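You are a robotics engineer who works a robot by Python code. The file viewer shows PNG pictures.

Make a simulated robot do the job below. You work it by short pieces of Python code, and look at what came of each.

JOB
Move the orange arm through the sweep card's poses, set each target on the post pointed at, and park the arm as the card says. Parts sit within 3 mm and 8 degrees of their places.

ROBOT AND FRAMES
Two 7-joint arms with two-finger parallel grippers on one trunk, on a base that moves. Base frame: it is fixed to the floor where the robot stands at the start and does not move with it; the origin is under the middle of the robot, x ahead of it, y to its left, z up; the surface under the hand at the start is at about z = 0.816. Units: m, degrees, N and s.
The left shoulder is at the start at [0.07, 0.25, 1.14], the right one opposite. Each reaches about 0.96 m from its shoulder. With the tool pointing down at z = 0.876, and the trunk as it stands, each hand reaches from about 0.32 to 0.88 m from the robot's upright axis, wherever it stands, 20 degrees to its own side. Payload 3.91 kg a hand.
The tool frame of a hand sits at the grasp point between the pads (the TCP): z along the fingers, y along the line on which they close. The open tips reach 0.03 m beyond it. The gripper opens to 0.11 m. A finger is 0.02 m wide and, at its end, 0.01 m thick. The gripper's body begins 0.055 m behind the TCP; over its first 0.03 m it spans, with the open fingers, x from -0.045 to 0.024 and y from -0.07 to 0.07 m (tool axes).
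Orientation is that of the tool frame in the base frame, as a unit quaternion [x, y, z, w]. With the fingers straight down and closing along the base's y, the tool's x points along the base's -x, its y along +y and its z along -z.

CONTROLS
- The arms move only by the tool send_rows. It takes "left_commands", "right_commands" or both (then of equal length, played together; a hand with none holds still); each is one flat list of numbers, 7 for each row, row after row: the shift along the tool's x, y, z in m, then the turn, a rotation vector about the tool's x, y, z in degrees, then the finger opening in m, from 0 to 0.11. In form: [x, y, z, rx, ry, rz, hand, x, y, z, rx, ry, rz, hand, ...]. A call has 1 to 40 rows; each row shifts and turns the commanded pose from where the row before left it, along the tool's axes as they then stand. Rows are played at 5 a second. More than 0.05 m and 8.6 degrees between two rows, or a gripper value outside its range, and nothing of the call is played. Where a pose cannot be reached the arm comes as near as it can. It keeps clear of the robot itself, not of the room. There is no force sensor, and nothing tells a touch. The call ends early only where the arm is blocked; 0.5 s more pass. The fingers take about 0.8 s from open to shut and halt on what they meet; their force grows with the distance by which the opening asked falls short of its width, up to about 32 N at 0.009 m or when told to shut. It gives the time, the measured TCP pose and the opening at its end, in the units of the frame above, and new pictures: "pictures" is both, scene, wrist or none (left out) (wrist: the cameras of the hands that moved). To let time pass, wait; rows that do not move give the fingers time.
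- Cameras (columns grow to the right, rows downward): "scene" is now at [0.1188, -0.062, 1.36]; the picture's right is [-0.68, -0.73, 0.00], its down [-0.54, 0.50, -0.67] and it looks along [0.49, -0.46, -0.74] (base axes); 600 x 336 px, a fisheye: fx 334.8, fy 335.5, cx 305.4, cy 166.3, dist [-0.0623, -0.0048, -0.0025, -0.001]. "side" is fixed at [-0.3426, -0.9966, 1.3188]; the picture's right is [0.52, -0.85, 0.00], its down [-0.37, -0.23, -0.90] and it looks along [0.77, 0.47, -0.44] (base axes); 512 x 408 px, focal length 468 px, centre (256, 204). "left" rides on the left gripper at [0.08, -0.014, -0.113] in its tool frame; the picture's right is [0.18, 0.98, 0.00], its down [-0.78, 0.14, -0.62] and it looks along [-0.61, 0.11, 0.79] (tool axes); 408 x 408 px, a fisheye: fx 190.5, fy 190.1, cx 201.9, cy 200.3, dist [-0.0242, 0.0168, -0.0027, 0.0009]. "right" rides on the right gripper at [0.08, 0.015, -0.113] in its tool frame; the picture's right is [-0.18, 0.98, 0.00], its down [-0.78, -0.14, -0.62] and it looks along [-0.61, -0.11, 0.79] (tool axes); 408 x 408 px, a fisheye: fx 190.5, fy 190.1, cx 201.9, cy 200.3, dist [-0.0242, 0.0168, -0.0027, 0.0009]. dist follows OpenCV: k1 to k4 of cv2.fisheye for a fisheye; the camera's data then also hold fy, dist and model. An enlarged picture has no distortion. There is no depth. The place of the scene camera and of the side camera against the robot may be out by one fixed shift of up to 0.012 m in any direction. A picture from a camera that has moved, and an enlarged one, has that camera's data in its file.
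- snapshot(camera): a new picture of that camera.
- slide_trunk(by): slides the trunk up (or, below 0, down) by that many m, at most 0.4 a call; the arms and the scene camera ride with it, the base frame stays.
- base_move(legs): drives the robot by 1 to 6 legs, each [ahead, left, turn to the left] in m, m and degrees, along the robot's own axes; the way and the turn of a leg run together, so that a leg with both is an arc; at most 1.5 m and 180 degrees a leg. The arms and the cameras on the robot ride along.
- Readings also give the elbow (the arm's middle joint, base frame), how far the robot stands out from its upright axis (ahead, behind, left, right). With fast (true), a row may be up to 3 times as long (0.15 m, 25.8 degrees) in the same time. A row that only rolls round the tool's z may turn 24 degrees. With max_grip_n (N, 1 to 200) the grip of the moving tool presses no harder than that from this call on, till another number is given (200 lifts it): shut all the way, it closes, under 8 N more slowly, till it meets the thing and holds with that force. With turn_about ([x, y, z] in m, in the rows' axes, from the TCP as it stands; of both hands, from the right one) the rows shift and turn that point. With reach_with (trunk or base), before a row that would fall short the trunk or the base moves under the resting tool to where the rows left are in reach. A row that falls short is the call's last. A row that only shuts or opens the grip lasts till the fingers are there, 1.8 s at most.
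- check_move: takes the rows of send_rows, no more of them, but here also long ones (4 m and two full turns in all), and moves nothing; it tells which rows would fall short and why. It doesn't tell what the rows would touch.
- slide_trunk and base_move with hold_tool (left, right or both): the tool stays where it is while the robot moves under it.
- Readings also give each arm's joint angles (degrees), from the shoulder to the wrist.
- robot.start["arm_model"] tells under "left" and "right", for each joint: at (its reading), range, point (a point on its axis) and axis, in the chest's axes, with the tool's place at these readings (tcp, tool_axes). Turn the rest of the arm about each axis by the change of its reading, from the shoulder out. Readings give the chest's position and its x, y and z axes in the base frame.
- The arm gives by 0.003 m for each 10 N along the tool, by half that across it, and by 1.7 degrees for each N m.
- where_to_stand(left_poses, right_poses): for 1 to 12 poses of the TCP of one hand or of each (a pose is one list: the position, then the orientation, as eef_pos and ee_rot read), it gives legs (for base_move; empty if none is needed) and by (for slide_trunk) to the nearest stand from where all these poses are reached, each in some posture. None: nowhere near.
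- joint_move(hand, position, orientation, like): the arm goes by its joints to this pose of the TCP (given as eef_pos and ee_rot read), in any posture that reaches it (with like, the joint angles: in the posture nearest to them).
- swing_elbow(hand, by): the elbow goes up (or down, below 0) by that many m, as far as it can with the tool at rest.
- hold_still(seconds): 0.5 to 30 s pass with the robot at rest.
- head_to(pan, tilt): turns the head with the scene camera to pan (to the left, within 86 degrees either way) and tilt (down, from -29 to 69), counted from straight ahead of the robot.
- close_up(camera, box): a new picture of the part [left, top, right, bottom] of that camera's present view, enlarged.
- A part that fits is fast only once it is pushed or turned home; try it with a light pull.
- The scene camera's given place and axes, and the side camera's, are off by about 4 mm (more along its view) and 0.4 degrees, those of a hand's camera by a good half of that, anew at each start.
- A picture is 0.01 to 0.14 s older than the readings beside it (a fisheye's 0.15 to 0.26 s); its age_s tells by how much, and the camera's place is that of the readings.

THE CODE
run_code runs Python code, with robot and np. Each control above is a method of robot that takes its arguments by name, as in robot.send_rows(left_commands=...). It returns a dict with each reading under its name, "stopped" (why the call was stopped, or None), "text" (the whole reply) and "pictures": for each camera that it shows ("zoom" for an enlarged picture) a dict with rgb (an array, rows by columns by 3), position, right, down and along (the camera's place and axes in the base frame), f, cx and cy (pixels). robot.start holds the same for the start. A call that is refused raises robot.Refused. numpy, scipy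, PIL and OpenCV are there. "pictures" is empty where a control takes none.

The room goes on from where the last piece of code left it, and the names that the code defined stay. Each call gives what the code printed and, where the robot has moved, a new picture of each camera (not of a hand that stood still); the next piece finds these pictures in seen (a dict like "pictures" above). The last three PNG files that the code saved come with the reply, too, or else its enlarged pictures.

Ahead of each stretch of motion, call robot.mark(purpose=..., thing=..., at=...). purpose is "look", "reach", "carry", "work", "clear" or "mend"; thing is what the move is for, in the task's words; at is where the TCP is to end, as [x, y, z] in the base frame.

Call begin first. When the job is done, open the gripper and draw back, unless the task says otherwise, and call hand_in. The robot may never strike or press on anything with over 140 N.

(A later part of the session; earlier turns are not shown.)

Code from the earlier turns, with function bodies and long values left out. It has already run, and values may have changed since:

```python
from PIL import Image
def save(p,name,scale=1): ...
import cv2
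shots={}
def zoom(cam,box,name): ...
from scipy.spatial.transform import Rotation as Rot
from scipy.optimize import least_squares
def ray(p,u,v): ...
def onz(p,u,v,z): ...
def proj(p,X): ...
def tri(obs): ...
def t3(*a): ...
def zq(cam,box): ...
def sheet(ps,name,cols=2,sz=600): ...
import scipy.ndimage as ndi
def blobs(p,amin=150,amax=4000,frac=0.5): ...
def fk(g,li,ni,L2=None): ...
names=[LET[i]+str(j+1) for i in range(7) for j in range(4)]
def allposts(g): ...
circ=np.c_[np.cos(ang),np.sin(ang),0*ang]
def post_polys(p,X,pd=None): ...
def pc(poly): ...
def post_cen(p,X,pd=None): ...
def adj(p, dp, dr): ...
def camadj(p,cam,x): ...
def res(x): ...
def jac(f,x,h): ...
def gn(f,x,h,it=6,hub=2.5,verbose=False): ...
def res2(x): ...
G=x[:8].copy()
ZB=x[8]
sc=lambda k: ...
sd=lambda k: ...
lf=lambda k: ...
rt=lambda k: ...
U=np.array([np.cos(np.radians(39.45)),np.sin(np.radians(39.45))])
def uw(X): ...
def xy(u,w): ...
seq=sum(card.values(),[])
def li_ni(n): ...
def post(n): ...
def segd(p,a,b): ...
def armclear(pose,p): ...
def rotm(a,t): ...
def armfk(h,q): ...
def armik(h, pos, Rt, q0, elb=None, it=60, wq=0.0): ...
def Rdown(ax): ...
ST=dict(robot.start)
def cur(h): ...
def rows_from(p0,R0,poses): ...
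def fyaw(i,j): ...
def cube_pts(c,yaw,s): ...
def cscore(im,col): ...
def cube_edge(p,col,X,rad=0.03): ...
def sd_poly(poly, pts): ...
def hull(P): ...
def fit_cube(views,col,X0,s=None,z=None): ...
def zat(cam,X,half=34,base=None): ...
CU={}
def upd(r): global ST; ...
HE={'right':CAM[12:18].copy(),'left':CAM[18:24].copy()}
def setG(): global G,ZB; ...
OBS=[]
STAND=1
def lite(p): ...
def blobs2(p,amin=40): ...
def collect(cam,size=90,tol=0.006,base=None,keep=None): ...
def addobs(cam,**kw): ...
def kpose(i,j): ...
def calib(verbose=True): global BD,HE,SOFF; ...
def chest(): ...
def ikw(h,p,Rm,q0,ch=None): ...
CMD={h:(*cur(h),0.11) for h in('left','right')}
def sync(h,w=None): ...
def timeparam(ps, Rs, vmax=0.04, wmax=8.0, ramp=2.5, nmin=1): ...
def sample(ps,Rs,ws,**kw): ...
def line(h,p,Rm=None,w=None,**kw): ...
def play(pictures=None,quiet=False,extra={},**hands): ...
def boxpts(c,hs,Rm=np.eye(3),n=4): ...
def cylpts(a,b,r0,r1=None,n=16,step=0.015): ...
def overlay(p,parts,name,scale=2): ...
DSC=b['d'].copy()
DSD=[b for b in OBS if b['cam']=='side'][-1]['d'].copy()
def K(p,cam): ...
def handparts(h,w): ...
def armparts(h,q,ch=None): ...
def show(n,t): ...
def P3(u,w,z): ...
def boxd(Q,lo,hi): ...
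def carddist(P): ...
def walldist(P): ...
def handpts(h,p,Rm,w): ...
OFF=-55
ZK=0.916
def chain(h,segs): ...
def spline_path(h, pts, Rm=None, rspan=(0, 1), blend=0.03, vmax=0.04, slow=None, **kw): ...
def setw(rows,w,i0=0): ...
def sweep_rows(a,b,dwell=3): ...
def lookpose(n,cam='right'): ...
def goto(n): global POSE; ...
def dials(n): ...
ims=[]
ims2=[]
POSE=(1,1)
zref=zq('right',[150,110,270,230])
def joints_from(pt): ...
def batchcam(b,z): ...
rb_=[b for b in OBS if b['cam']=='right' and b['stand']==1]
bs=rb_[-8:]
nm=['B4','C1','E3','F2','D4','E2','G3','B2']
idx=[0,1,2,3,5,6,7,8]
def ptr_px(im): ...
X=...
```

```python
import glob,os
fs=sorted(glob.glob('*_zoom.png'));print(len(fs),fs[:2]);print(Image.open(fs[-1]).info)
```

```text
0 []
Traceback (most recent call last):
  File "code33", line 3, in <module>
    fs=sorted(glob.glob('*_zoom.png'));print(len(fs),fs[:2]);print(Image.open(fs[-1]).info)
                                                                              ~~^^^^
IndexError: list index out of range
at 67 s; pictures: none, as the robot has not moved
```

```python
print(os.getcwd(),os.listdir('.')[:20])
first=dict(A2=(101,166.5),B1=(100,167),C3=(102,167),E1=(101,166),G2=(100.5,167.5),A4=(101.5,169),B3=(101.5,170),D2=(100.5,170),F3=(101,170),G1=(101.5,171))
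print(len(rb_),[len(b['o']) for b in rb_])
for (n,c),b in zip(first.items(),rb_[3:13]):
    X=onz(batchcam(b,zref),*c,0.8700);t,f=joints_from(X[:2]);i,j=li_ni(n)
    print(n,'ptr err mm',((X[:2]-post(n))*1e3).round(1),round(np.linalg.norm(X[:2]-post(n))*1e3,1),'joint err',round(t-(G[4]+20*(i-3)),1),round(f-(65+25*(j-1)),1))
```

```text
/workdir/runs/start0 ['now.json', '.link', 's_posts.png', 'arm.png', '.new', 'a.png', 's_far.png', '.mark', 'r_tip.png', 'c.png', '.shown', 'sc_tip.png', 's_near.png', 'r_board.png', 'sc_board_l.png', 'card.png', 'printed.txt', 's_tip.png', 'pics', 'side.png']
21 [17, 19, 13, 7, 4, 20, 13, 12, 24, 18, 14, 12, 12, 26, 7, 16, 17, 20, 17, 12, 9]
A2 ptr err mm [0.1 0. ] 0.1 joint err 0.0 -0.1
B1 ptr err mm [-0.3 -0.3] 0.4 joint err -0.2 0.5
C3 ptr err mm [0.9 0.6] 1.0 joint err -0.3 -0.2
E1 ptr err mm [-0.   0.1] 0.1 joint err 0.0 -0.1
G2 ptr err mm [-0.1 -0.2] 0.2 joint err 0.1 -0.1
A4 ptr err mm [ 1.1 -0.5] 1.2 joint err -0.6 0.2
B3 ptr err mm [ 1.1 -1.6] 1.9 joint err -0.8 1.1
D2 ptr err mm [ 0.6 -0.4] 0.7 joint err -0.3 0.5
F3 ptr err mm [ 1. -0.] 1.0 joint err -0.3 0.6
G1 ptr err mm [ 1.1 -0.8] 1.4 joint err -0.7 1.8
at 67 s; pictures: none, as the robot has not moved
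```

```python
def fitbatch(cam,o):
    # camera pose from the posts alone (board taken as known)
    Pn=np.c_[allposts(G),np.full(28,ZB)];n=[];f=[];I=[]
    for p,i,u,v,ar,s in o:
        pk=K(p,cam);c,_=post_cen(pk,Pn[i]);uv=np.array([u,v])-(c-proj(pk,Pn[i]+[0,0,0.007])[0])
        n.append([(uv[0]-p['cx'])/p['f'],(uv[1]-p['cy'])/p['f']]);f.append(p['f']);I.append(i)
    n=np.array(n);f=np.array(f)
    def r(d):
        d=d*1e-3;h=HE[cam]+d;q=adj(o[0][0],h[:3],h[3:]);X=Pn[I]+[0,0,0.007]-q['position'];z=X@q['along']
        e=np.c_[X@q['right']/z,X@q['down']/z]-n;sig=np.hypot(0.4/f,0.00012/z)*(1+(n**2).sum(1))
        return np.r_[(e/sig[:,None]).ravel(),d[:3]/0.0005,d[3:]/0.0015]
    return least_squares(r,np.zeros(6),loss='soft_l1',f_scale=2).x*1e-3
def meas_arm(n):
    o=collect('right',size=100);d=fitbatch('right',o) if len(o)>=2 else np.zeros(6)
    if len(o)>=3: OBS.append(dict(cam='right',stand=STAND,o=o,d=d))
    z=zq('right',[150,110,270,230]);h=HE['right']+d;zk=adj(z,h[:3],h[3:])
    c,a=ptr_px(z['rgb']);X=onz(zk,*c,0.870);t,f=joints_from(X[:2]);i,j=li_ni(n)
    ai,aj=(t-G[4])/20+3,(f-65)/25+1;kn=fk(G,ai,aj,0.084);err=X[:2]-post(n)
    print(n,'px',c,a,'ptr err mm',(err*1e3).round(1),'joint err',round((ai-i)*20,1),round((aj-j)*25,1))
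    im=z['rgb'].copy();cv2.putText(im,n,(5,25),0,0.8,(255,255,255),2)
    return kn,err,im
kn,err,im=meas_arm('B2')
p,Rm=cur('right');KOFF=Rm.T@np.r_[kn-p[:2],0];print('knob in hand',KOFF)
def kpose(i,j):
    Rm=Rdown(fyaw(i,j)+OFF);return np.r_[fk(G,i,j,0.084),ZK]-Rm@KOFF,Rm
def goto2(n):
    global POSE,KOFF
    robot.mark(purpose='mend',thing='orange arm, pose '+n,at=[float(v) for v in kpose(*li_ni(n))[0]])
    play(right=sweep_rows(POSE,li_ni(n),dwell=4),extra=dict(max_grip_n=200));POSE=li_ni(n)
    for k in range(3):
        kn,err,im=meas_arm(n)
        p,Rm=cur('right');KOFF=Rm.T@np.r_[kn-p[:2],0];KOFF[2]=0
        if np.linalg.norm(err)<0.0017 or k==2: break
        d=fk(G,*POSE,0.084)-kn;assert np.linalg.norm(d)<0.008
        play(right=[(CMD['right'][0]+np.r_[d,0],CMD['right'][1],0.0)]*5)
    print('  knob in hand',(KOFF*1e3).round(1));return im
ims=[goto2(n) for n in seq[10:14]]
sheet(ims,'a.png',2)
```

```text
B2 px [103.5 178. ] 381 ptr err mm [ 0.8 -3.7] joint err -1.8 3.1
knob in hand [-0.0034  0.0014  0.    ]
right 13 rows; t 69.3 pos [ 0.4524 -0.3192  0.9157] err mm [ 1.6  1.1 -0.3] rot err [-0.35  0.11  0.17] w 0.0212 q [  80.   43.  -94.  114. -101.   83.  -58.]
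B4 px [105.5 177. ] 384 ptr err mm [ 2.4 -1.6] joint err -1.3 1.1
right 5 rows; t 70.4 pos [ 0.4514 -0.3186  0.9159] err mm [ 3.  -0.  -0.1] rot err [-0.35  0.11  0.01] w 0.0212 q [  80.   43.  -94.  114. -101.   83.  -58.]
B4 px [105.5 177. ] 368 ptr err mm [0.  0.7] joint err 0.1 -0.4
  knob in hand [-4.2  0.4  0. ]
right 14 rows; t 73.3 pos [ 0.4715 -0.2398  0.9175] err mm [ 2.  -0.1  1.5] rot err [-0.15  0.05 -0.72] w 0.0212 q [  78.   32.  -91.  112. -103.   86.    6.]
C1 px [104.5 177. ] 370 ptr err mm [ 3.8 -0.6] joint err -1.3 0.6
right 5 rows; t 74.4 pos [ 0.4682 -0.2388  0.9171] err mm [2.3 0.2 1.1] rot err [-0.15  0.05 -0.21] w 0.0212 q [  77.   33.  -92.  112. -103.   86.    6.]
C1 px [104.5 177. ] 365 ptr err mm [0.6 0.3] joint err 0.0 -0.4
  knob in hand [-3.8  2.2  0. ]
right 19 rows; t 78.3 pos [ 0.3247 -0.3485  0.917 ] err mm [2.  0.6 1. ] rot err [0.04 0.11 0.83] w 0.0212 q [  82.   60. -101.  134. -105.   80.  -90.]
E3 px [104.5 180. ] 371 ptr err mm [ 2.  -2.7] joint err -0.4 2.1
right 5 rows; t 79.4 pos [ 0.3239 -0.3476  0.9169] err mm [ 2.9 -0.5  0.9] rot err [ 0.07  0.22 -0.11] w 0.0212 q [  82.   60. -101.  134. -105.   80.  -89.]
E3 px [104.5 180. ] 371 ptr err mm [ 0.6 -1.3] joint err -0.1 0.8
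  knob in hand [-4.6 -0.2  0. ]
right 6 rows; t 80.7 pos [ 0.2847 -0.3617  0.9158] err mm [ 2.5 -0.2 -0.2] rot err [0.15 0.07 0.39] w 0.0212 q [  81.   67. -101.  139. -107.   80.  -86.]
F2 px [104.5 180. ] 377 ptr err mm [ 2.7 -0.8] joint err -1.1 2.5
right 5 rows; t 81.8 pos [ 0.2818 -0.3622  0.9173] err mm [ 2.1 -1.   1.3] rot err [ 0.11 -0.04 -0.12] w 0.0212 q [  81.   68. -101.  139. -108.   80.  -86.]
F2 px [104.5 180. ] 371 ptr err mm [ 0.3 -1.4] joint err 0.0 0.7
  knob in hand [-5.3 -0.1  0. ]
at 82 s; pictures: scene, right, side, a.png
```

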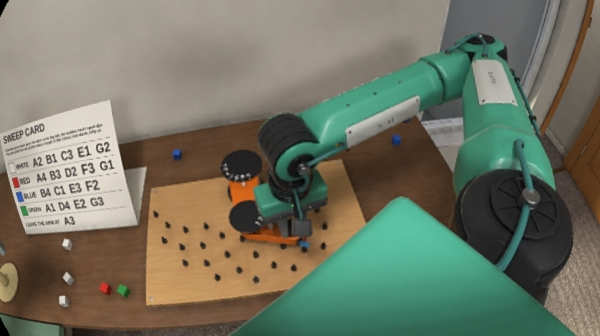

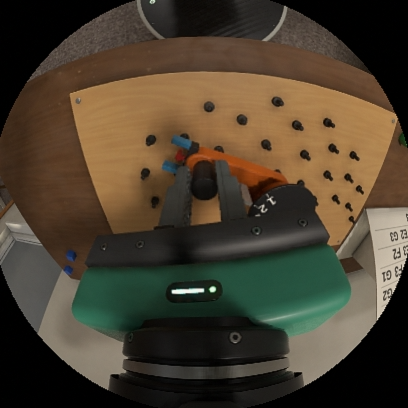

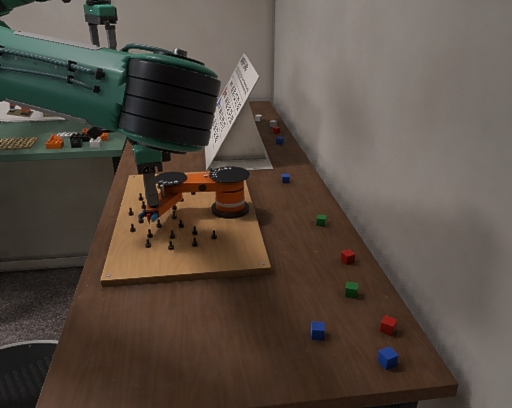

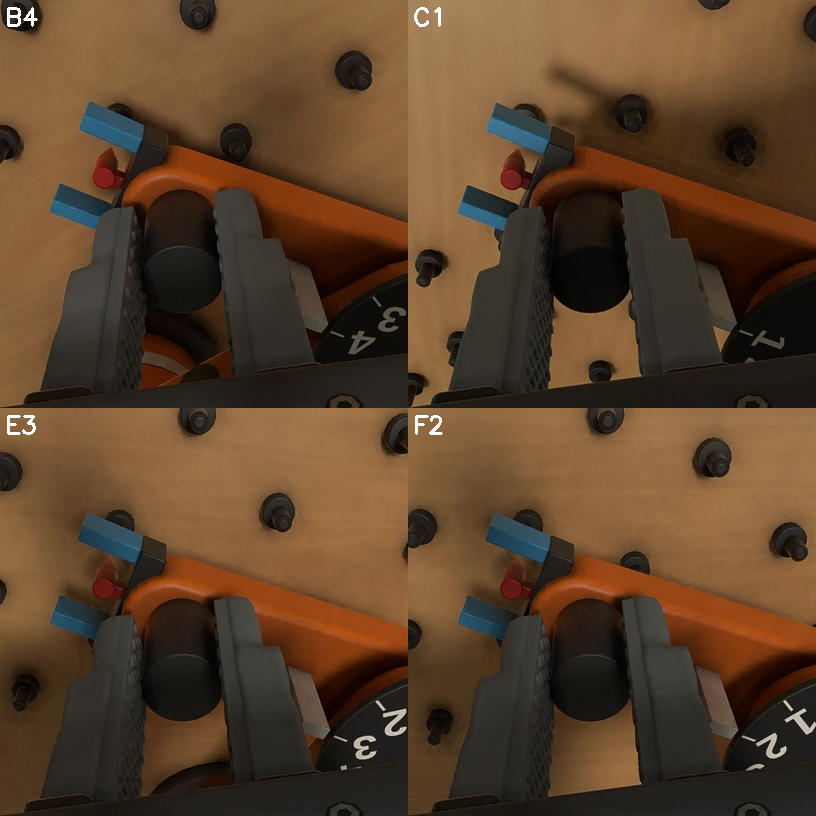

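```python
def nudge_est(h,k=0.6):
    p,Rm=cur(h);pc_,Rc_,w=CMD[h]
    CMD[h]=(pc_+k*(p-pc_),Rot.from_rotvec(0.3*Rot.from_matrix(Rm@Rc_.T).as_rotvec()).as_matrix()@Rc_,w)
CMD['right']=(CMD['right'][0]+[0.0023,-0.0003,0.0007],CMD['right'][1],0.0)
KOFF=np.array([0.001,0.0005,0])
robot.mark(purpose='mend',thing='knob of the orange arm',at=[float(v) for v in kpose(*POSE)[0]])
p0,R0,_=CMD['right'];p1,R1=kpose(*POSE)
play(right=[(p0,R0,0.028),((p0+p1)/2,R1,0.028),(p1,R1,0.028),(p1,R1,0.028),(p1,R1,0.0)])
kn,err,im=meas_arm('F2');p,Rm=cur('right');KOFF=Rm.T@np.r_[kn-p[:2],0];print(KOFF)
def goto2(n,purpose='mend',tol=0.0018,dwell=4):
    global POSE,KOFF
    robot.mark(purpose=purpose,thing='orange arm, pose '+n,at=[float(v) for v in kpose(*li_ni(n))[0]])
    play(right=sweep_rows(POSE,li_ni(n),dwell=dwell));POSE=li_ni(n);nudge_est('right',0.35)
    for k in range(3):
        kn,err,im=meas_arm(n)
        p,Rm=cur('right');KOFF=Rm.T@np.r_[kn-p[:2],0];KOFF[2]=0
        if np.linalg.norm(err)<tol or k==2: break
        d=fk(G,*POSE,0.084)-kn;assert np.linalg.norm(d)<0.008
        play(right=[(CMD['right'][0]+np.r_[d,0],CMD['right'][1],0.0)]*5)
    print('  knob in hand',(KOFF*1e3).round(1));return im
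ims=[goto2(n) for n in seq[14:]]
ims.append(goto2('B2','work',0.003,1))
sheet(ims,'a.png',3)
```

```text
right 5 rows; t 84.0 pos [ 0.2862 -0.3663  0.9158] err mm [ 0.2 -0.6 -0.2] rot err [0.15 0.07 0.25] w 0.0212 q [  81.   67. -101.  138. -107.   80.  -87.]
F2 px [ 99.5 160. ] 396 ptr err mm [-0.4 -0.3] joint err 0.2 -0.2
[0.0016 0.0004 0.    ]
right 23 rows; t 88.7 pos [ 0.5884 -0.3005  0.9155] err mm [-2.2  1.4 -0.5] rot err [0.07 0.36 0.11] w 0.0212 q [  78.   27.  -87.   88. -100.   87.   26.]
A1 px [ 98.5 160. ] 143 ptr err mm [-0.3  1.6] joint err 1.0 -1.4
  knob in hand [3.4 0.6 0. ]
right 25 rows; t 93.8 pos [ 0.3768 -0.3517  0.9155] err mm [-0.1 -0.5 -0.5] rot err [ 0.11 -0.03  0.84] w 0.0212 q [  82.   55.  -99.  126. -102.   80.  -98.]
D4 px [ 99.5 161. ] 404 ptr err mm [ 1.6 -0.9] joint err -0.5 1.1
right 5 rows; t 94.9 pos [ 0.3754 -0.3495  0.9165] err mm [0.  1.1 0.7] rot err [ 0.05 -0.13  0.25] w 0.0212 q [  82.   55.  -99.  126. -103.   80.  -98.]
D4 px [ 99.5 161. ] 408 ptr err mm [ 0.  -0.4] joint err 0.1 0.2
  knob in hand [ 1.  -0.3  0. ]
right 11 rows; t 97.2 pos [ 0.3226 -0.3142  0.9146] err mm [-0.9 -0.  -1.4] rot err [ 0.14 -0.21 -0.7 ] w 0.0212 q [  79.   56.  -98.  136. -107.   82.  -57.]
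E2 px [ 98.5 163. ] 446 ptr err mm [ 0.6 -0.4] joint err -0.3 0.7
  knob in hand [0.1 0.9 0. ]
right 15 rows; t 100.3 pos [ 0.2962 -0.4495  0.9163] err mm [1.3 1.7 0.3] rot err [0.11 0.12 0.91] w 0.0212 q [  83.   76. -101.  130. -103.   77. -150.]
G3 px [ 99.5 162. ] 361 ptr err mm [-0.5 -1.1] joint err 0.5 -0.4
  knob in hand [ 2.1 -1.7  0. ]
right 20 rows; t 104.5 pos [ 0.5001 -0.2723  0.9156] err mm [ 0.3 -0.5 -0.4] rot err [-0.17  0.3  -1.06] w 0.0212 q [  77.   34.  -90.  106. -102.   86.   -6.]
B2 px [ 98.5 164. ] 407 ptr err mm [ 1.2 -2.4] joint err -1.3 1.9
  knob in hand [1.2 0.2 0. ]
at 105 s; pictures: scene, right, side, a.png
```

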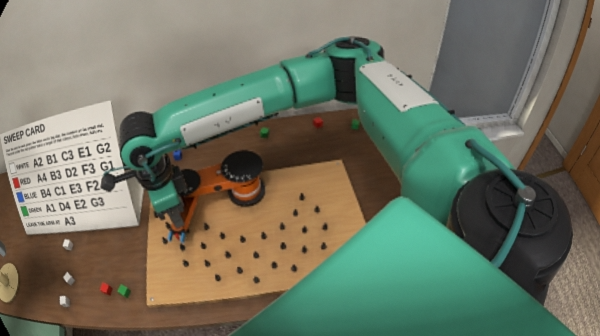

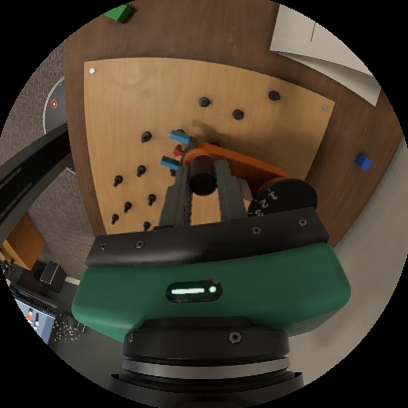

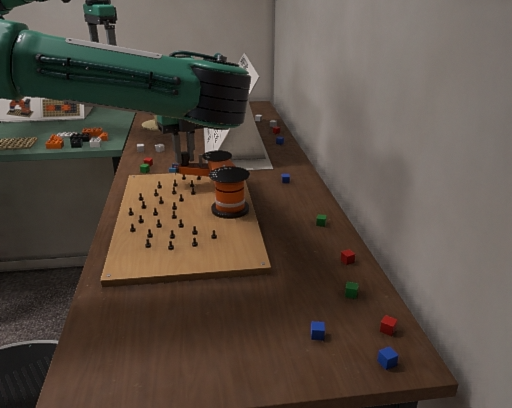

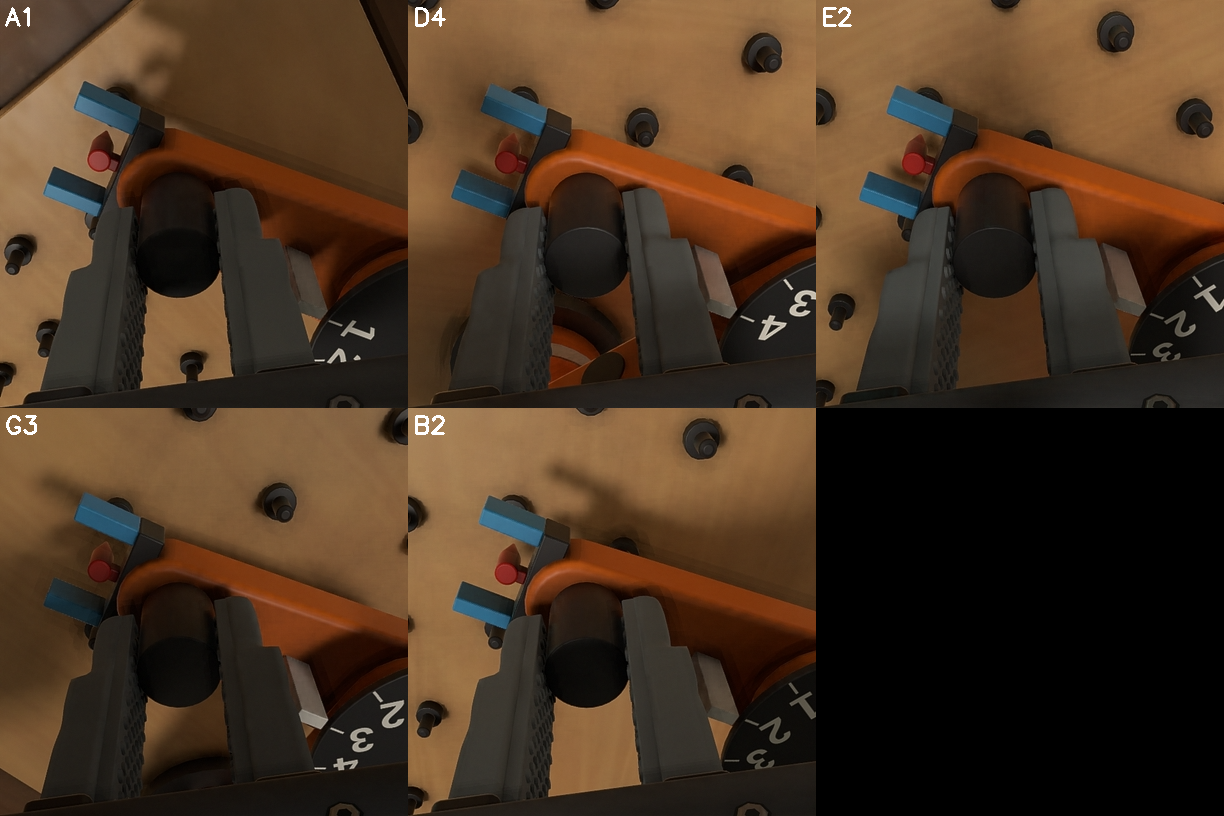

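```python
calib()
WALL=0.910;ZT=0.802;GRIPZ=0.036   # cube bottom lies this far beyond the TCP
def segd2(P,a,b):
    t=np.clip((P-a)@(b-a)/((b-a)@(b-a)),0,1);return np.linalg.norm(P-a-t[:,None]*(b-a),axis=1)
def prism(dh,dz): return np.hypot(np.maximum(dh,0),np.maximum(dz,0))+np.minimum(np.maximum(dh,dz),0)
def orange(P,pose=None):
    i,j=pose or POSE;e=fk(G,i,j,0);k=fk(G,i,j,0.084);Q=P[:,:2];z=P[:,2];d=(k-e)/0.084;n=np.array([-d[1],d[0]])
    L=np.c_[(Q-e)@d,(Q-e)@n]
    toy=boxd(L,[0.096,-0.0185],[0.125,0.0185])
    return np.minimum.reduce([prism(np.linalg.norm(Q-G[:2],axis=1)-0.043,z-0.908),prism(segd2(Q,G[:2],e)-0.023,z-0.907),prism(np.linalg.norm(Q-e,axis=1)-0.037,z-0.907),
        prism(segd2(Q,e,k)-0.018,z-0.879),prism(np.linalg.norm(Q-k,axis=1)-0.011,z-0.908),prism(toy,z-0.876),prism(segd2(Q,e,e+d*0.048)-0.002,z-0.907)])
PLACED={}
def others(P,skip=()):
    d=np.full(len(P),1.0);low=P[:,2]<0.88
    if not low.any(): return d
    Q=P[low];dd=np.full(len(Q),1.0)
    for n in names:
        if n in skip: continue
        r,zt=(0.0142,ZB+0.025) if n in PLACED else (0.003,ZB+0.018)
        dd=np.minimum(dd,prism(np.linalg.norm(Q[:,:2]-post(n),axis=1)-r,Q[:,2]-zt))
    for n,c in CU.items():
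        if n in skip or c.get('done'): continue
        dd=np.minimum(dd,prism(np.linalg.norm(Q[:,:2]-c['p'][:2],axis=1)-0.0142,Q[:,2]-0.822))
    d[low]=dd;return d
CUBEPTS=boxpts([0,0,GRIPZ-0.01],[0.01,0.01,0.01])
def clear(h,p,Rm,w,held=False,skip=(),q=None,ch=None):
    P=handpts(h,p,Rm,w)
    if held: P=np.vstack([P,CUBEPTS@Rm.T+p])
    if q is not None: P=np.vstack([P]+list(armparts(h,q,ch).values()))
    return dict(card=carddist(P).min(),wall=walldist(P).min(),orange=orange(P).min(),things=others(P,skip).min())
ZSEAT=lambda:ZB+0.005+GRIPZ
for n in seq:
    o=[]
    for a in range(0,360,15):
        c=clear('right',np.r_[post(n),ZSEAT()],Rdown(a),0.028,skip=(n,));o.append(int(min(min(c.values()),0.03)*1000))
    print(n,o)
for n in ['bM','gM','r1','gR','r2','b2','b1']:
    c=CU[n];o=[]
    for k in range(4):
        a=c['yaw']+90*k;p=np.r_[c['p'][:2],ZT+GRIPZ];q,e,el=ikw('right',p,Rdown(a),ST['right_joint angles'][:6]+[-50])
        o.append((round(a),int(1000*min(clear('right',p,Rdown(a),0.04,skip=(n,),q=q).values())),round(q[3]),round(q[6]),round(e,3)))
    print(n,[tuple(float(v) for v in t) for t in o])
```

```text
board [ 0.4496 -0.4442 89.3808  0.8178] +- [0.0001 0.0001 0.0616 0.0014]
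HE right [-0.6846  1.6503 -4.2758 -3.3722 -2.2729  3.8149] +- [0.3 0.9 1.1 0.5 0.7 0.9]
HE left [ 1.4266  0.8934  5.2215 -4.9911 -1.0059 -0.8565] +- [1.1 1.3 1.3 2.7 2.1 2.1]
stands [0] [-0.3181  0.3824  0.2768]
   right 1 17 0.3 [ 0.4  0.2  0.2 -1.   1.1  0.6]
   right 1 20 0.39 [-0.2  0.2  0.4 -0.8  0.1  0. ]
   right 1 20 0.39 [ 0.3  0.8 -0.4 -1.8  0.9 -0.6]
   right 1 17 0.33 [-0.5  0.1 -0.2 -0.4 -0.5  0.1]
   right 1 12 0.23 [-0.2 -0.4 -0.   1.6 -1.1 -0.4]
   right 1 9 0.9 [-0.5  0.6  1.3 -2.1  1.  -1.7]
A2 [6, 6, 6, 6, 5, 1, 0, 0, 1, 0, 1, 4, 6, 6, 6, 6, 5, 1, 0, 0, 1, 0, 1, 4]
B1 [5, 6, 8, 7, 2, -1, -2, 0, -1, -3, 0, 1, 5, 6, 8, 7, 2, -1, -2, 0, -1, -3, 0, 1]
C3 [19, 18, 16, 15, 17, 17, 15, 17, 18, 19, 18, 18, 19, 18, 16, 15, 17, 17, 15, 17, 18, 19, 18, 18]
E1 [18, 19, 21, 15, 11, 11, 13, 11, 11, 16, 19, 20, 18, 19, 21, 15, 11, 11, 13, 11, 11, 16, 19, 20]
G2 [18, 19, 18, 18, 19, 18, 16, 15, 17, 17, 15, 17, 18, 19, 18, 18, 19, 18, 16, 15, 17, 17, 15, 17]
A4 [3, 5, 0, 0, 0, -4, -5, -5, -4, -5, -4, -1, 3, 5, 0, 0, 0, -4, -5, -5, -4, -5, -4, -1]
B3 [5, 10, 6, 6, 2, 0, -1, -2, 0, -3, -1, 1, 5, 10, 6, 6, 2, 0, -1, -2, 0, -3, -1, 1]
D2 [19, 18, 16, 15, 11, 11, 13, 11, 11, 16, 18, 18, 19, 18, 16, 15, 11, 11, 13, 11, 11, 16, 18, 18]
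F3 [18, 19, 18, 18, 19, 18, 16, 15, 17, 17, 15, 17, 18, 19, 18, 18, 19, 18, 16, 15, 17, 17, 15, 17]
G1 [18, 20, 20, 18, 20, 19, 13, 11, 13, 13, 11, 13, 18, 20, 20, 18, 20, 19, 13, 11, 13, 13, 11, 13]
B4 [15, 9, 8, 7, 7, 8, 6, 6, 8, 7, 7, 16, 15, 9, 8, 7, 7, 8, 6, 6, 8, 7, 7, 16]
C1 [-2, -8, -6, -5, -8, -5, 0, 5, 11, 9, 5, 2, -2, -8, -6, -5, -8, -5, 0, 5, 11, 9, 5, 2]
E3 [19, 18, 18, 19, 18, 15, 15, 17, 15, 15, 18, 18, 19, 18, 18, 19, 18, 15, 15, 17, 15, 15, 18, 18]
F2 [18, 19, 18, 18, 19, 15, 13, 11, 13, 13, 11, 13, 18, 19, 18, 18, 19, 15, 13, 11, 13, 13, 11, 13]
A1 [-1, 9, 24, 19, 3, 0, 0, -1, 6, 6, 6, 6, 9, 22, 18, 19, 3, 0, 0, -1, 6, 6, 6, -1]
D4 [16, 20, 16, 19, 17, 16, 18, 16, 16, 16, 16, 16, 16, 20, 16, 19, 17, 16, 18, 16, 16, 16, 16, 16]
E2 [18, 19, 18, 18, 15, 12, 11, 13, 12, 11, 14, 18, 18, 19, 18, 18, 15, 12, 11, 13, 12, 11, 14, 18]
G3 [23, 19, 18, 18, 19, 18, 18, 19, 20, 21, 19, 20, 23, 19, 18, 18, 19, 18, 18, 19, 20, 21, 19, 20]
bM [(33.0, 47.0, 42.0, -29.0, 0.0), (123.0, 52.0, 42.0, -118.0, 0.0), (213.0, 47.0, 42.0, -171.0, 0.194), (303.0, 9.0, 42.0, 61.0, 0.0)]
gM [(16.0, 12.0, 65.0, -19.0, 0.0), (106.0, 26.0, 65.0, -109.0, 0.0), (196.0, 12.0, 65.0, -171.0, 0.146), (286.0, -13.0, 65.0, 70.0, 0.0)]
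r1 [(59.0, 0.0, 66.0, -74.0, 0.0), (149.0, 15.0, 66.0, -164.0, 0.0), (239.0, 0.0, 66.0, -171.0, 0.436), (329.0, -37.0, 66.0, 15.0, 0.0)]
gR [(14.0, 24.0, 70.0, -37.0, 0.0), (104.0, 43.0, 70.0, -127.0, 0.0), (194.0, 27.0, 70.0, -171.0, 0.241), (284.0, 2.0, 70.0, 53.0, 0.0)]
r2 [(88.0, 7.0, 55.0, -128.0, 0.0), (178.0, 3.0, 55.0, -171.0, 0.243), (268.0, -6.0, 55.0, -171.0, 0.714), (358.0, -23.0, 55.0, -38.0, 0.0)]
b2 [(57.0, 26.0, 55.0, -103.0, 0.0), (147.0, 29.0, 55.0, -171.0, 0.115), (237.0, 26.0, 55.0, -171.0, 0.586), (327.0, -12.0, 55.0, -13.0, 0.0)]
b1 [(26.0, 61.0, 84.0, -52.0, 0.0), (116.0, 76.0, 84.0, -142.0, 0.0), (206.0, 61.0, 84.0, -171.0, 0.318), (296.0, 76.0, 84.0, 38.0, 0.0)]
at 105 s; pictures: none, as the robot has not moved
```

```python
ang=np.linspace(0,2*np.pi,36,endpoint=False);circ36=np.c_[np.cos(ang),np.sin(ang),0*ang]
PDv=np.array([0.006,0.005,0.00275,0.0165,0.0013,0.018])   # collar r,h; pin r,h; tip r,h
def post_basis():
    # points as linear functions of the six sizes
    def ring(ir,iz):
        B=np.zeros((36,3,6));B[:,:,ir]=circ36
        if iz is not None: B[:,2,iz]=1
        return B
    return np.r_[ring(0,None),ring(0,1)],np.r_[ring(2,1),ring(2,3),ring(4,5)]
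PB=post_basis()
def outline(p,pts3,extra=None,step=2.5):
    uv=proj(p,pts3);ix=cv2.convexHull(uv.astype(np.float32),returnPoints=False).ravel();H=uv[ix];c=H.mean(0)
    seg=np.roll(H,-1,0)-H;L=np.linalg.norm(seg,axis=1);cum=np.r_[0,np.cumsum(L)];s=np.arange(0,cum[-1],step)
    k=np.clip(np.searchsorted(cum,s,side='right')-1,0,len(L)-1);t=(s-cum[k])/np.maximum(L[k],1e-9);k1=(k+1)%len(ix)
    n=np.c_[seg[k,1],-seg[k,0]]/np.maximum(L[k],1e-9)[:,None];n*=np.sign(((H[k]-c)*n).sum(1))[:,None]
    src=pts3 if extra is None else extra;sh=(-1,)+(1,)*(src.ndim-1)
    return src[ix[k]]*(1-t).reshape(sh)+src[ix[k1]]*t.reshape(sh),n,H
def raybox(o,P,c,Rm,hs):
    # does the segment from o to each P pass through the box?
    a=(o-c)@Rm;d=(P-o)@Rm;d=np.where(np.abs(d)<1e-12,1e-12,d);t1=(-np.array(hs)-a)/d;t2=(np.array(hs)-a)/d
    tn=np.minimum(t1,t2).max(1);tf=np.maximum(t1,t2).min(1);return (tn<tf)&(tn<0.999)&(tf>0)
def Rz(a): return rotm([0,0,1],np.radians(a))
def handboxes(h,m=0.002):
    p,Rm=cur(h);w=ST[h+'_width'];B=[]
    for s in(1,-1):
        B+=[(p+Rm@[0,s*(w/2+0.005),0.016],Rm,np.array([0.01,0.005,0.014])+m),(p+Rm@[0,s*(w/2+0.0075),-0.027],Rm,np.array([0.011,0.0075,0.028])+m)]
    return B+[(p+Rm@[0,0,-0.08],Rm,np.array([0.02,0.068,0.025])+m)]
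def worldboxes(m=0.002):
    i,j=POSE;e=fk(G,i,j,0);t=G[4]+20*(i-3);f=fyaw(i,j);d=np.array([np.cos(np.radians(f)),np.sin(np.radians(f))])
    B=[(np.r_[G[:2],0.863],Rz(t),np.array([0.042,0.042,0.045])+m),(np.r_[(G[:2]+e)/2,0.892],Rz(t),np.array([0.065,0.022,0.015])+m),(np.r_[e,0.903],Rz(f),np.array([0.036,0.036,0.004])+m),
       (np.r_[e+d*0.052,0.865],Rz(f),np.array([0.073,0.019,0.014])+m),(np.r_[e+d*0.084,0.893],Rz(f),np.array([0.011,0.011,0.015])+m),(np.r_[e+d*0.043,0.893],Rz(f),np.array([0.005,0.002,0.015])+m),(np.r_[e+d*0.11,0.853],Rz(f),np.array([0.003,0.003,0.007])+m)]
    return B+[(np.r_[post(n),ZB+0.015],Rz(c['yaw']),np.array([0.01,0.01,0.01])+m) for n,c in PLACED.items()]
def occluded(o,P,boxes):
    m=np.zeros(len(P),bool)
    for b in boxes: m|=raybox(o,P,*b)
    return m
def profile(img,uv,n,rad):
    t=np.arange(-rad-1,rad+1.01,0.5);xy_=uv[:,None,:]+t[None,:,None]*n[:,None,:]
    return t,cv2.remap(img,xy_[...,0].astype(np.float32),xy_[...,1].astype(np.float32),cv2.INTER_LINEAR,borderMode=cv2.BORDER_REPLICATE)
def peak(t,g):
    k=np.clip(g.argmax(1),1,g.shape[1]-2);r=np.arange(len(g));a,b,c=g[r,k-1],g[r,k],g[r,k+1]
    return t[k]+0.25*(a-c)/np.where(np.abs(a-2*b+c)<1e-9,-1e-9,a-2*b+c).clip(max=-1e-9),b,(k>1)&(k<g.shape[1]-2)
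def post_edges(z,zk,X,boxes,rad):
    if 'g' not in z: z['g']=cv2.GaussianBlur(z['rgb'][...,0].astype(np.float32),(0,0),0.9)
    o=[outline(zk,X+B@PDv,extra=B) for B in PB];Bs=[];N=[]
    for k in(0,1):
        B,n,_=o[k];keep=sd_poly(o[1-k][2],proj(zk,X+B@PDv))>1.5;Bs.append(B[keep]);N.append(n[keep])
    B=np.concatenate(Bs);n=np.concatenate(N);P=X+B@PDv;uv=proj(zk,P);H,Wd=z['g'].shape
    keep=~occluded(zk['position'],P,boxes)&(uv>rad+2).all(1)&(uv[:,0]<Wd-rad-3)&(uv[:,1]<H-rad-3)
    if keep.sum()<6: return None
    B,n,uv=B[keep],n[keep],uv[keep];t,pr=profile(z['g'],uv,n,rad);g=pr[:,4:]-pr[:,:-4];off,s,ok=peak(t[2:-2],g)
    ok&=(s>12)&(np.abs(off)<rad)
    if ok.sum()<6: return None
    return B[ok],n[ok],uv[ok]+n[ok]*off[ok,None]
def tiles_for(cam,X,size=80,maxn=6,base=None):
    p=base or robot.snapshot(camera=cam)['pictures'][cam];uv=proj(K(p,cam),X);H,Wd=p['rgb'].shape[:2];todo=list(range(len(X)));out=[];mg=size*0.14
    while todo and len(out)<maxn:
        i0=todo[0];best=None
        for dx in np.linspace(mg,size-mg,7):
            for dy in np.linspace(mg,size-mg,7):
                l,t=np.clip(uv[i0]-[dx,dy],0,[Wd-size,H-size]);ins=[i for i in todo if l+mg-1<=uv[i,0]<=l+size-mg+1 and t+mg-1<=uv[i,1]<=t+size-mg+1 or i==i0]
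                if best is None or len(ins)>len(best[2]): best=(l,t,ins)
        l,t,ins=best;out.append((zq(cam,[l,t,l+size,t+size]),ins));todo=[i for i in todo if i not in ins]
    return out
def fit_posts(cam,tl,Xs,boxes,d0=None,dims=False,prior=(0.0007,0.0015),rads=(9,4,3),dbg=None):
    global PDv
    base=HE[cam] if cam in HE else (DSC if cam=='scene' else DSD);d=np.zeros(6) if d0 is None else d0.copy();bias=0
    for rad in rads:
        E=[]
        for z,ins in tl:
            zk=adj(z,(base+d)[:3],(base+d)[3:])
            for i in ins:
                e=post_edges(z,zk,Xs[i],boxes,rad)
                if e: E.append((z,i,*e))
        if not E: return d,0,9.
        B=np.concatenate([e[2] for e in E]);N=np.concatenate([e[3] for e in E]);UV=np.concatenate([(e[4]-[e[0]['cx'],e[0]['cy']])/e[0]['f'] for e in E]);F=np.concatenate([np.full(len(e[3]),e[0]['f']) for e in E]);X=np.concatenate([np.tile(Xs[e[1]],(len(e[3]),1)) for e in E])
        def r(x):
            h=base+x[:6]*1e-3;q=adj(tl[0][0],h[:3],h[3:]);Y=X+B@(PDv+(x[7:]*1e-3 if dims else 0))-q['position'];zz=Y@q['along']
            e=((np.c_[Y@q['right']/zz,Y@q['down']/zz]-UV)*N).sum(1)*F+x[6]
            return np.r_[e/0.6,x[:3]*1e-3/prior[0]*3,x[3:6]*1e-3/prior[1]*3,x[6]/(0.02 if dims else 0.2),x[7:]/0.3]
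        ne=len(F)
        def rr(x):
            v=r(x);e=v[:ne];v[:ne]=np.sign(e)*np.sqrt(4*np.log1p(e*e/4));return v
        s=least_squares(rr,np.r_[d*1e3,bias,np.zeros(6 if dims else 0)]);d=s.x[:6]*1e-3;bias=s.x[6]
        if dims: PDv=PDv+s.x[7:]*1e-3
    e=r(np.r_[s.x[:7],np.zeros(6 if dims else 0)])[:ne]*0.6
    if dbg is not None: dbg.extend(E)
    return d,len(E),float(np.median(np.abs(e)))
def visible_posts(cam,boxes,near,pic=None,maxd=0.16):
    p=pic or robot.snapshot(camera=cam)['pictures'][cam];pk=K(p,cam);out=[]
    for n in sorted(names,key=lambda n:np.linalg.norm(post(n)-near[:2])):
        if n in PLACED or np.linalg.norm(post(n)-near[:2])>maxd: continue
        X=np.r_[post(n),ZB];uv=proj(pk,X)[0]
        if cam in HE and np.hypot(*(uv-[202,200]))>175: continue
        if (~occluded(pk['position'],X+circ*0.006+[0,0,0.003],boxes)).mean()>0.3: out.append(n)
    return out,p
bx_=handboxes('right')+worldboxes();vis,pic=visible_posts('right',bx_,cur('right')[0]);print(vis)
Xs=np.array([np.r_[post(n),ZB] for n in vis]);tl=tiles_for('right',Xs+[0,0,0.008],base=pic);E=[]
print(fit_posts('right',tl,Xs,bx_,dims=True,dbg=E,rads=(8,4,3,3)),PDv)
def dbgims(tl,E):
    o=[]
    for z,_ in tl:
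        im=z['rgb'].copy()
        for e in E:
            if e[0] is z:
                for u,v in e[4]: im[int(round(v)),int(round(u))]=(0,255,255)
        o.append(im)
    return o
sheet(dbgims(tl,E),'a.png',3)
```

```text
['B1', 'A2', 'C1', 'C2', 'A1', 'C3', 'D1', 'D2']
(array([-0.0002,  0.001 ,  0.0017, -0.0007,  0.0006, -0.0014]), 8, 0.18920686724266195) [0.0059 0.0057 0.0029 0.0166 0.0017 0.0182]
at 105 s; pictures: a.png
```

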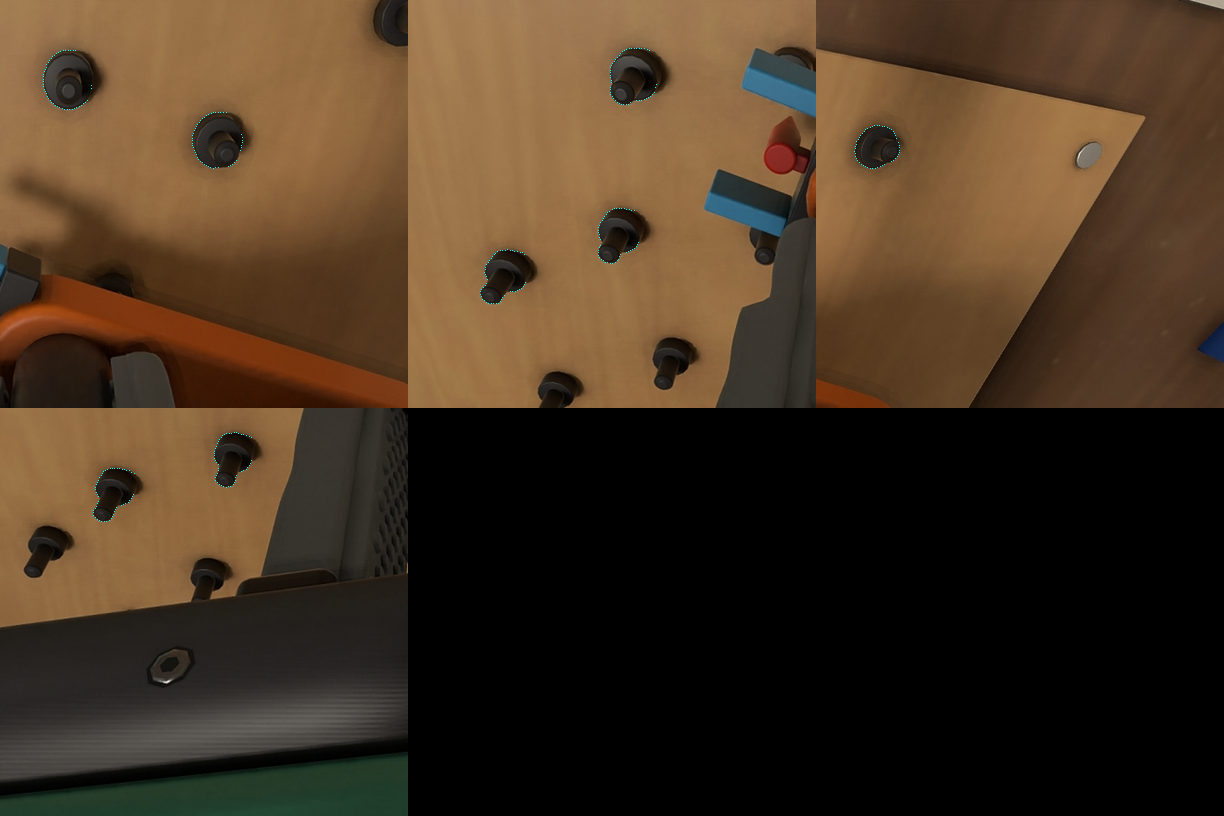

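```python
vs=['E1','E2','E3','E4','F1','F2','F3','F4','G1','G2','G3','G4','D4','D3']
Xs=np.array([np.r_[post(n),ZB] for n in vs]);tl=tiles_for('side',Xs+[0,0,0.008],size=70);E=[]
DSD=[b for b in OBS if b['cam']=='side'][-1]['d'].copy();DSC=[b for b in OBS if b['cam']=='scene'][-1]['d'].copy()
d,n_,e_=fit_posts('side',tl,Xs,[],dims=True,dbg=E,rads=(5,3,3,3),prior=(0.004,0.003));print(d,n_,e_,PDv);DSD=DSD+d
tl2=tiles_for('scene',Xs+[0,0,0.008],size=100);E2=[]
d,n_,e_=fit_posts('scene',tl2,Xs,[],dims=True,dbg=E2,rads=(9,4,3,3),prior=(0.004,0.003));print(d,n_,e_,PDv);DSC=DSC+d
sheet(dbgims(tl,E)+dbgims(tl2,E2),'a.png',2)
```

```text
[ 0.0006 -0.0006  0.0002 -0.0007 -0.0001  0.0005] 14 0.0882814213009907 [0.0058 0.0055 0.0028 0.0165 0.0019 0.0175]
[-0.0006 -0.0005  0.001  -0.0006  0.0003 -0.0008] 14 0.08539421878507968 [0.0059 0.0051 0.0029 0.0163 0.0019 0.0175]
at 105 s; pictures: a.png
```

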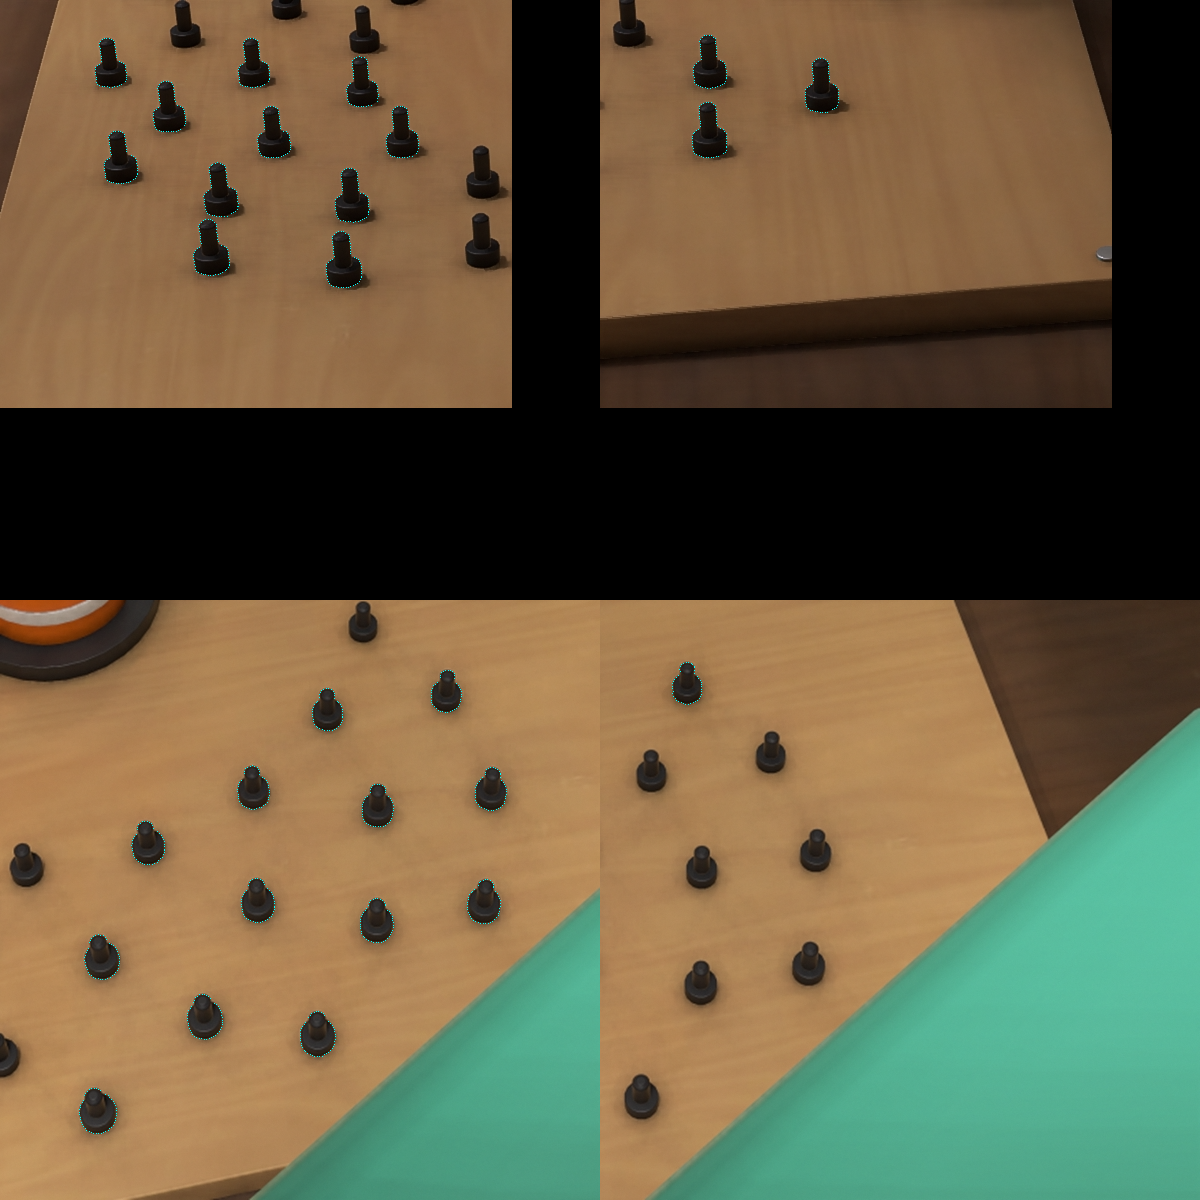

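```python
PDv=np.array([0.0059,0.0052,0.0029,0.0163,0.0018,0.0175])
zk=K(tl[1][0],'side');a=onz(zk,0,318,ZB);o,d=ray(zk,2,358);t=((a-o)[:2]@U)/(d[:2]@U);print('board edge',a,'foot',o+t*d)
CV=np.array([[i,j,k] for i in(-1,1) for j in(-1,1) for k in(-1,1)])*1.0
CE=[(a,b) for a in range(8) for b in range(a+1,8) if np.abs(CV[a]-CV[b]).sum()==2]
def cube_edges(z,zk,c,Rm,boxes,rad,s=0.02,inner=True):
    if 'lab' not in z:
        im=cv2.GaussianBlur(z['rgb'].astype(np.float32),(0,0),0.9);z['lab']=im
    o=(zk['position']-c)@Rm;Ls=[];Ns=[];Sil=[];cuv=proj(zk,c)[0]
    for a,b in CE:
        m=(CV[a]+CV[b])/2;fs=[np.eye(3)[k]*m[k] for k in range(3) if m[k]!=0]
        v=[(o-f*s/2)@f/np.linalg.norm(o) for f in fs];vis=[x>0 for x in v]
        if not any(vis): continue
        sil=not all(vis)
        if not sil and (not inner or min(v)<0.2): continue
        if sil and max(v)<0.04: continue
        A,B_=proj(zk,c+(np.array([CV[a],CV[b]])*s/2)@Rm.T);n=np.array([(B_-A)[1],-(B_-A)[0]]);L=np.linalg.norm(n)
        if L<8: continue
        n/=L
        if n@((A+B_)/2-cuv)<0: n=-n
        t=np.linspace(0.12,0.88,max(4,int(L/3)));Ls.append(CV[a]+t[:,None]*(CV[b]-CV[a]));Ns.append(np.tile(n,(len(t),1)));Sil+=[sil]*len(t)
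    Lp=np.concatenate(Ls);n=np.concatenate(Ns);Sil=np.array(Sil);P=c+(Lp*s/2)@Rm.T;uv=proj(zk,P);H,Wd=z['lab'].shape[:2]
    keep=~occluded(zk['position'],P,boxes)&(uv>rad+2).all(1)&(uv[:,0]<Wd-rad-3)&(uv[:,1]<H-rad-3)
    if keep.sum()<6: return None
    Lp,n,uv,Sil=Lp[keep],n[keep],uv[keep],Sil[keep];t,pr=profile(z['lab'],uv,n,rad);g=np.linalg.norm(pr[:,4:]-pr[:,:-4],axis=2);off,sg,ok=peak(t[2:-2],g);ok&=sg>7
    if ok.sum()<6: return None
    return Lp[ok],n[ok],uv[ok]+n[ok]*off[ok,None],Sil[ok]
def fit_cube2(views,c,Rm,sig,boxes=[],rads=(6,4,3,2),s=0.02,dbg=None,frame=np.eye(3),c0=None,R0=None):
    # views: [(zoom, corrected camera)]; sig: prior sd of shift (mm) and turn (deg) in the axes of frame
    c0=c if c0 is None else c0;R0=Rm if R0 is None else R0
    x=np.r_[frame.T@(c-c0)*1e3,frame.T@np.degrees(Rot.from_matrix(Rm@R0.T).as_rotvec())];sig=np.array(sig,float)
    def pose(x): return c0+frame@x[:3]*1e-3,Rot.from_rotvec(frame@np.radians(x[3:6])).as_matrix()@R0
    for rad in rads:
        cc,RR=pose(x);E=[(z,zk,cube_edges(z,zk,cc,RR,boxes,rad,s)) for z,zk in views];E=[e for e in E if e[2]]
        if not E: return None
        def re(x):
            cc,RR=pose(x);return np.concatenate([((proj(zk,cc+(e[0]*s/2)@RR.T)-e[2])*e[1]).sum(1)*np.where(e[3],1,0.6) for z,zk,e in E])
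        def rr(x):
            e=re(x)/0.6;return np.r_[np.sign(e)*np.sqrt(4*np.log1p(e*e/4)),3*x/sig]
        x=least_squares(rr,x).x
    if dbg is not None: dbg.extend(E)
    e=re(x);return (*pose(x),float(np.median(np.abs(e))),len(e),float((np.abs(e)<1).mean()))
def drawcube(z,zk,c,Rm,E=(),crop=110,out=330):
    k=3;cu=proj(zk,c)[0];M=np.array([[out/crop,0,out/2-cu[0]*out/crop],[0,out/crop,out/2-cu[1]*out/crop]]);im=cv2.warpAffine(z['rgb'],M,(out,out),flags=cv2.INTER_CUBIC)
    V=proj(zk,c+(CV*0.01)@Rm.T)@M[:,:2].T+M[:,2]
    for v in V: cv2.circle(im,tuple(np.round(v*8).astype(int)),16,(255,255,0),1,cv2.LINE_AA,3)
    for zz,_,e in E:
        if zz is z:
            for u,v in e[2]@M[:,:2].T+M[:,2]:
                if 0<=u<out-1 and 0<=v<out-1: im[int(round(v)),int(round(u))]=(0,255,255)
    return im
def yawof(Rm): return np.degrees(np.arctan2(Rm[1,0],Rm[0,0]))%90
pics={c:robot.snapshot(camera=c)['pictures'][c] for c in('scene','side','right','left')};o=[]
for n,cams in dict(bM=['side','right'],gM=['side','scene'],r1=['side','scene'],gR=['side'],r2=['side'],b2=['side'],b1=['side'],gF=['side','scene'],rF=['side','scene'],w2=['side','scene'],w3=['side','scene'],w1=['scene']).items():
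    c=CU[n];X=np.r_[c['p'][:2],0.812];v=[]
    for cam in cams: z=zat(cam,X,base=pics[cam],half=34 if cam in HE else 45);v.append((z,K(z,cam)))
    f0=fit_cube([k[1] for k in v[:1]],c['col'],X,s=0.02,z=0.812);E=[]
    f=fit_cube2(v,f0[0],Rz(c['yaw']),[5,5,3 if len(v)>1 else 0.02,.02,.02,15],dbg=E)
    print(n,f[0],round(yawof(f[1]),1),np.round(f[2:],2),'was',c['p'],round(c['yaw'],1));c['p2']=f[0];c['yaw2']=yawof(f[1])
    o+=[drawcube(*k,f[0],f[1],E,out=200) for k in v]
sheet(o,'a.png',6)
```

```text
board edge [ 0.1832 -0.5069  0.8178] foot [ 0.1829 -0.5066  0.8027]
bM [ 0.6948 -0.4582  0.8116] 31.0 [  0.36 129.     0.97] was [ 0.6901 -0.4577  0.8115] 33.1
gM [ 0.5234 -0.6412  0.8117] 16.7 [  0.31 175.     0.99] was [ 0.5204 -0.6404  0.8113] 16.5
r1 [ 0.4123 -0.7485  0.8116] 57.2 [  0.47 193.     0.95] was [ 0.4094 -0.7479  0.8107] 58.7
gR [ 0.3145 -0.7939  0.812 ] 14.4 [ 0.35 71.    1.  ] was [ 0.3124 -0.7932  0.811 ] 14.2
r2 [ 0.2575 -0.8777  0.812 ] 89.4 [  0.43 106.     0.92] was [ 0.2553 -0.8767  0.8108] 88.0
b2 [ 0.1886 -0.898   0.812 ] 57.4 [  0.54 152.     0.89] was [ 0.1866 -0.8976  0.8109] 57.4
b1 [ 0.1878 -0.7875  0.812 ] 25.9 [  0.31 107.     0.99] was [ 0.1857 -0.7871  0.811 ] 26.1
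gF [ 0.5463 -0.0828  0.8119] 10.3 [  0.35 138.     0.95] was [ 0.5424 -0.0826  0.8116] 11.0
rF [ 0.5887 -0.0562  0.8118] 19.8 [  0.34 123.     0.98] was [ 0.5853 -0.056   0.8113] 20.9
w2 [ 0.7009 -0.0011  0.812 ] 89.3 [  0.26 115.     0.98] was [ 0.6968 -0.0008  0.8115] 88.7
w3 [0.6689 0.0517 0.8122] 43.6 [  0.32 103.     0.96] was [0.6649 0.052  0.8115] 44.3
w1 [ 0.7786 -0.0641  0.812 ] 26.2 [ 0.34 69.    1.  ] was [ 0.7748 -0.0635  0.8115] 27.4
at 105 s; pictures: a.png
```

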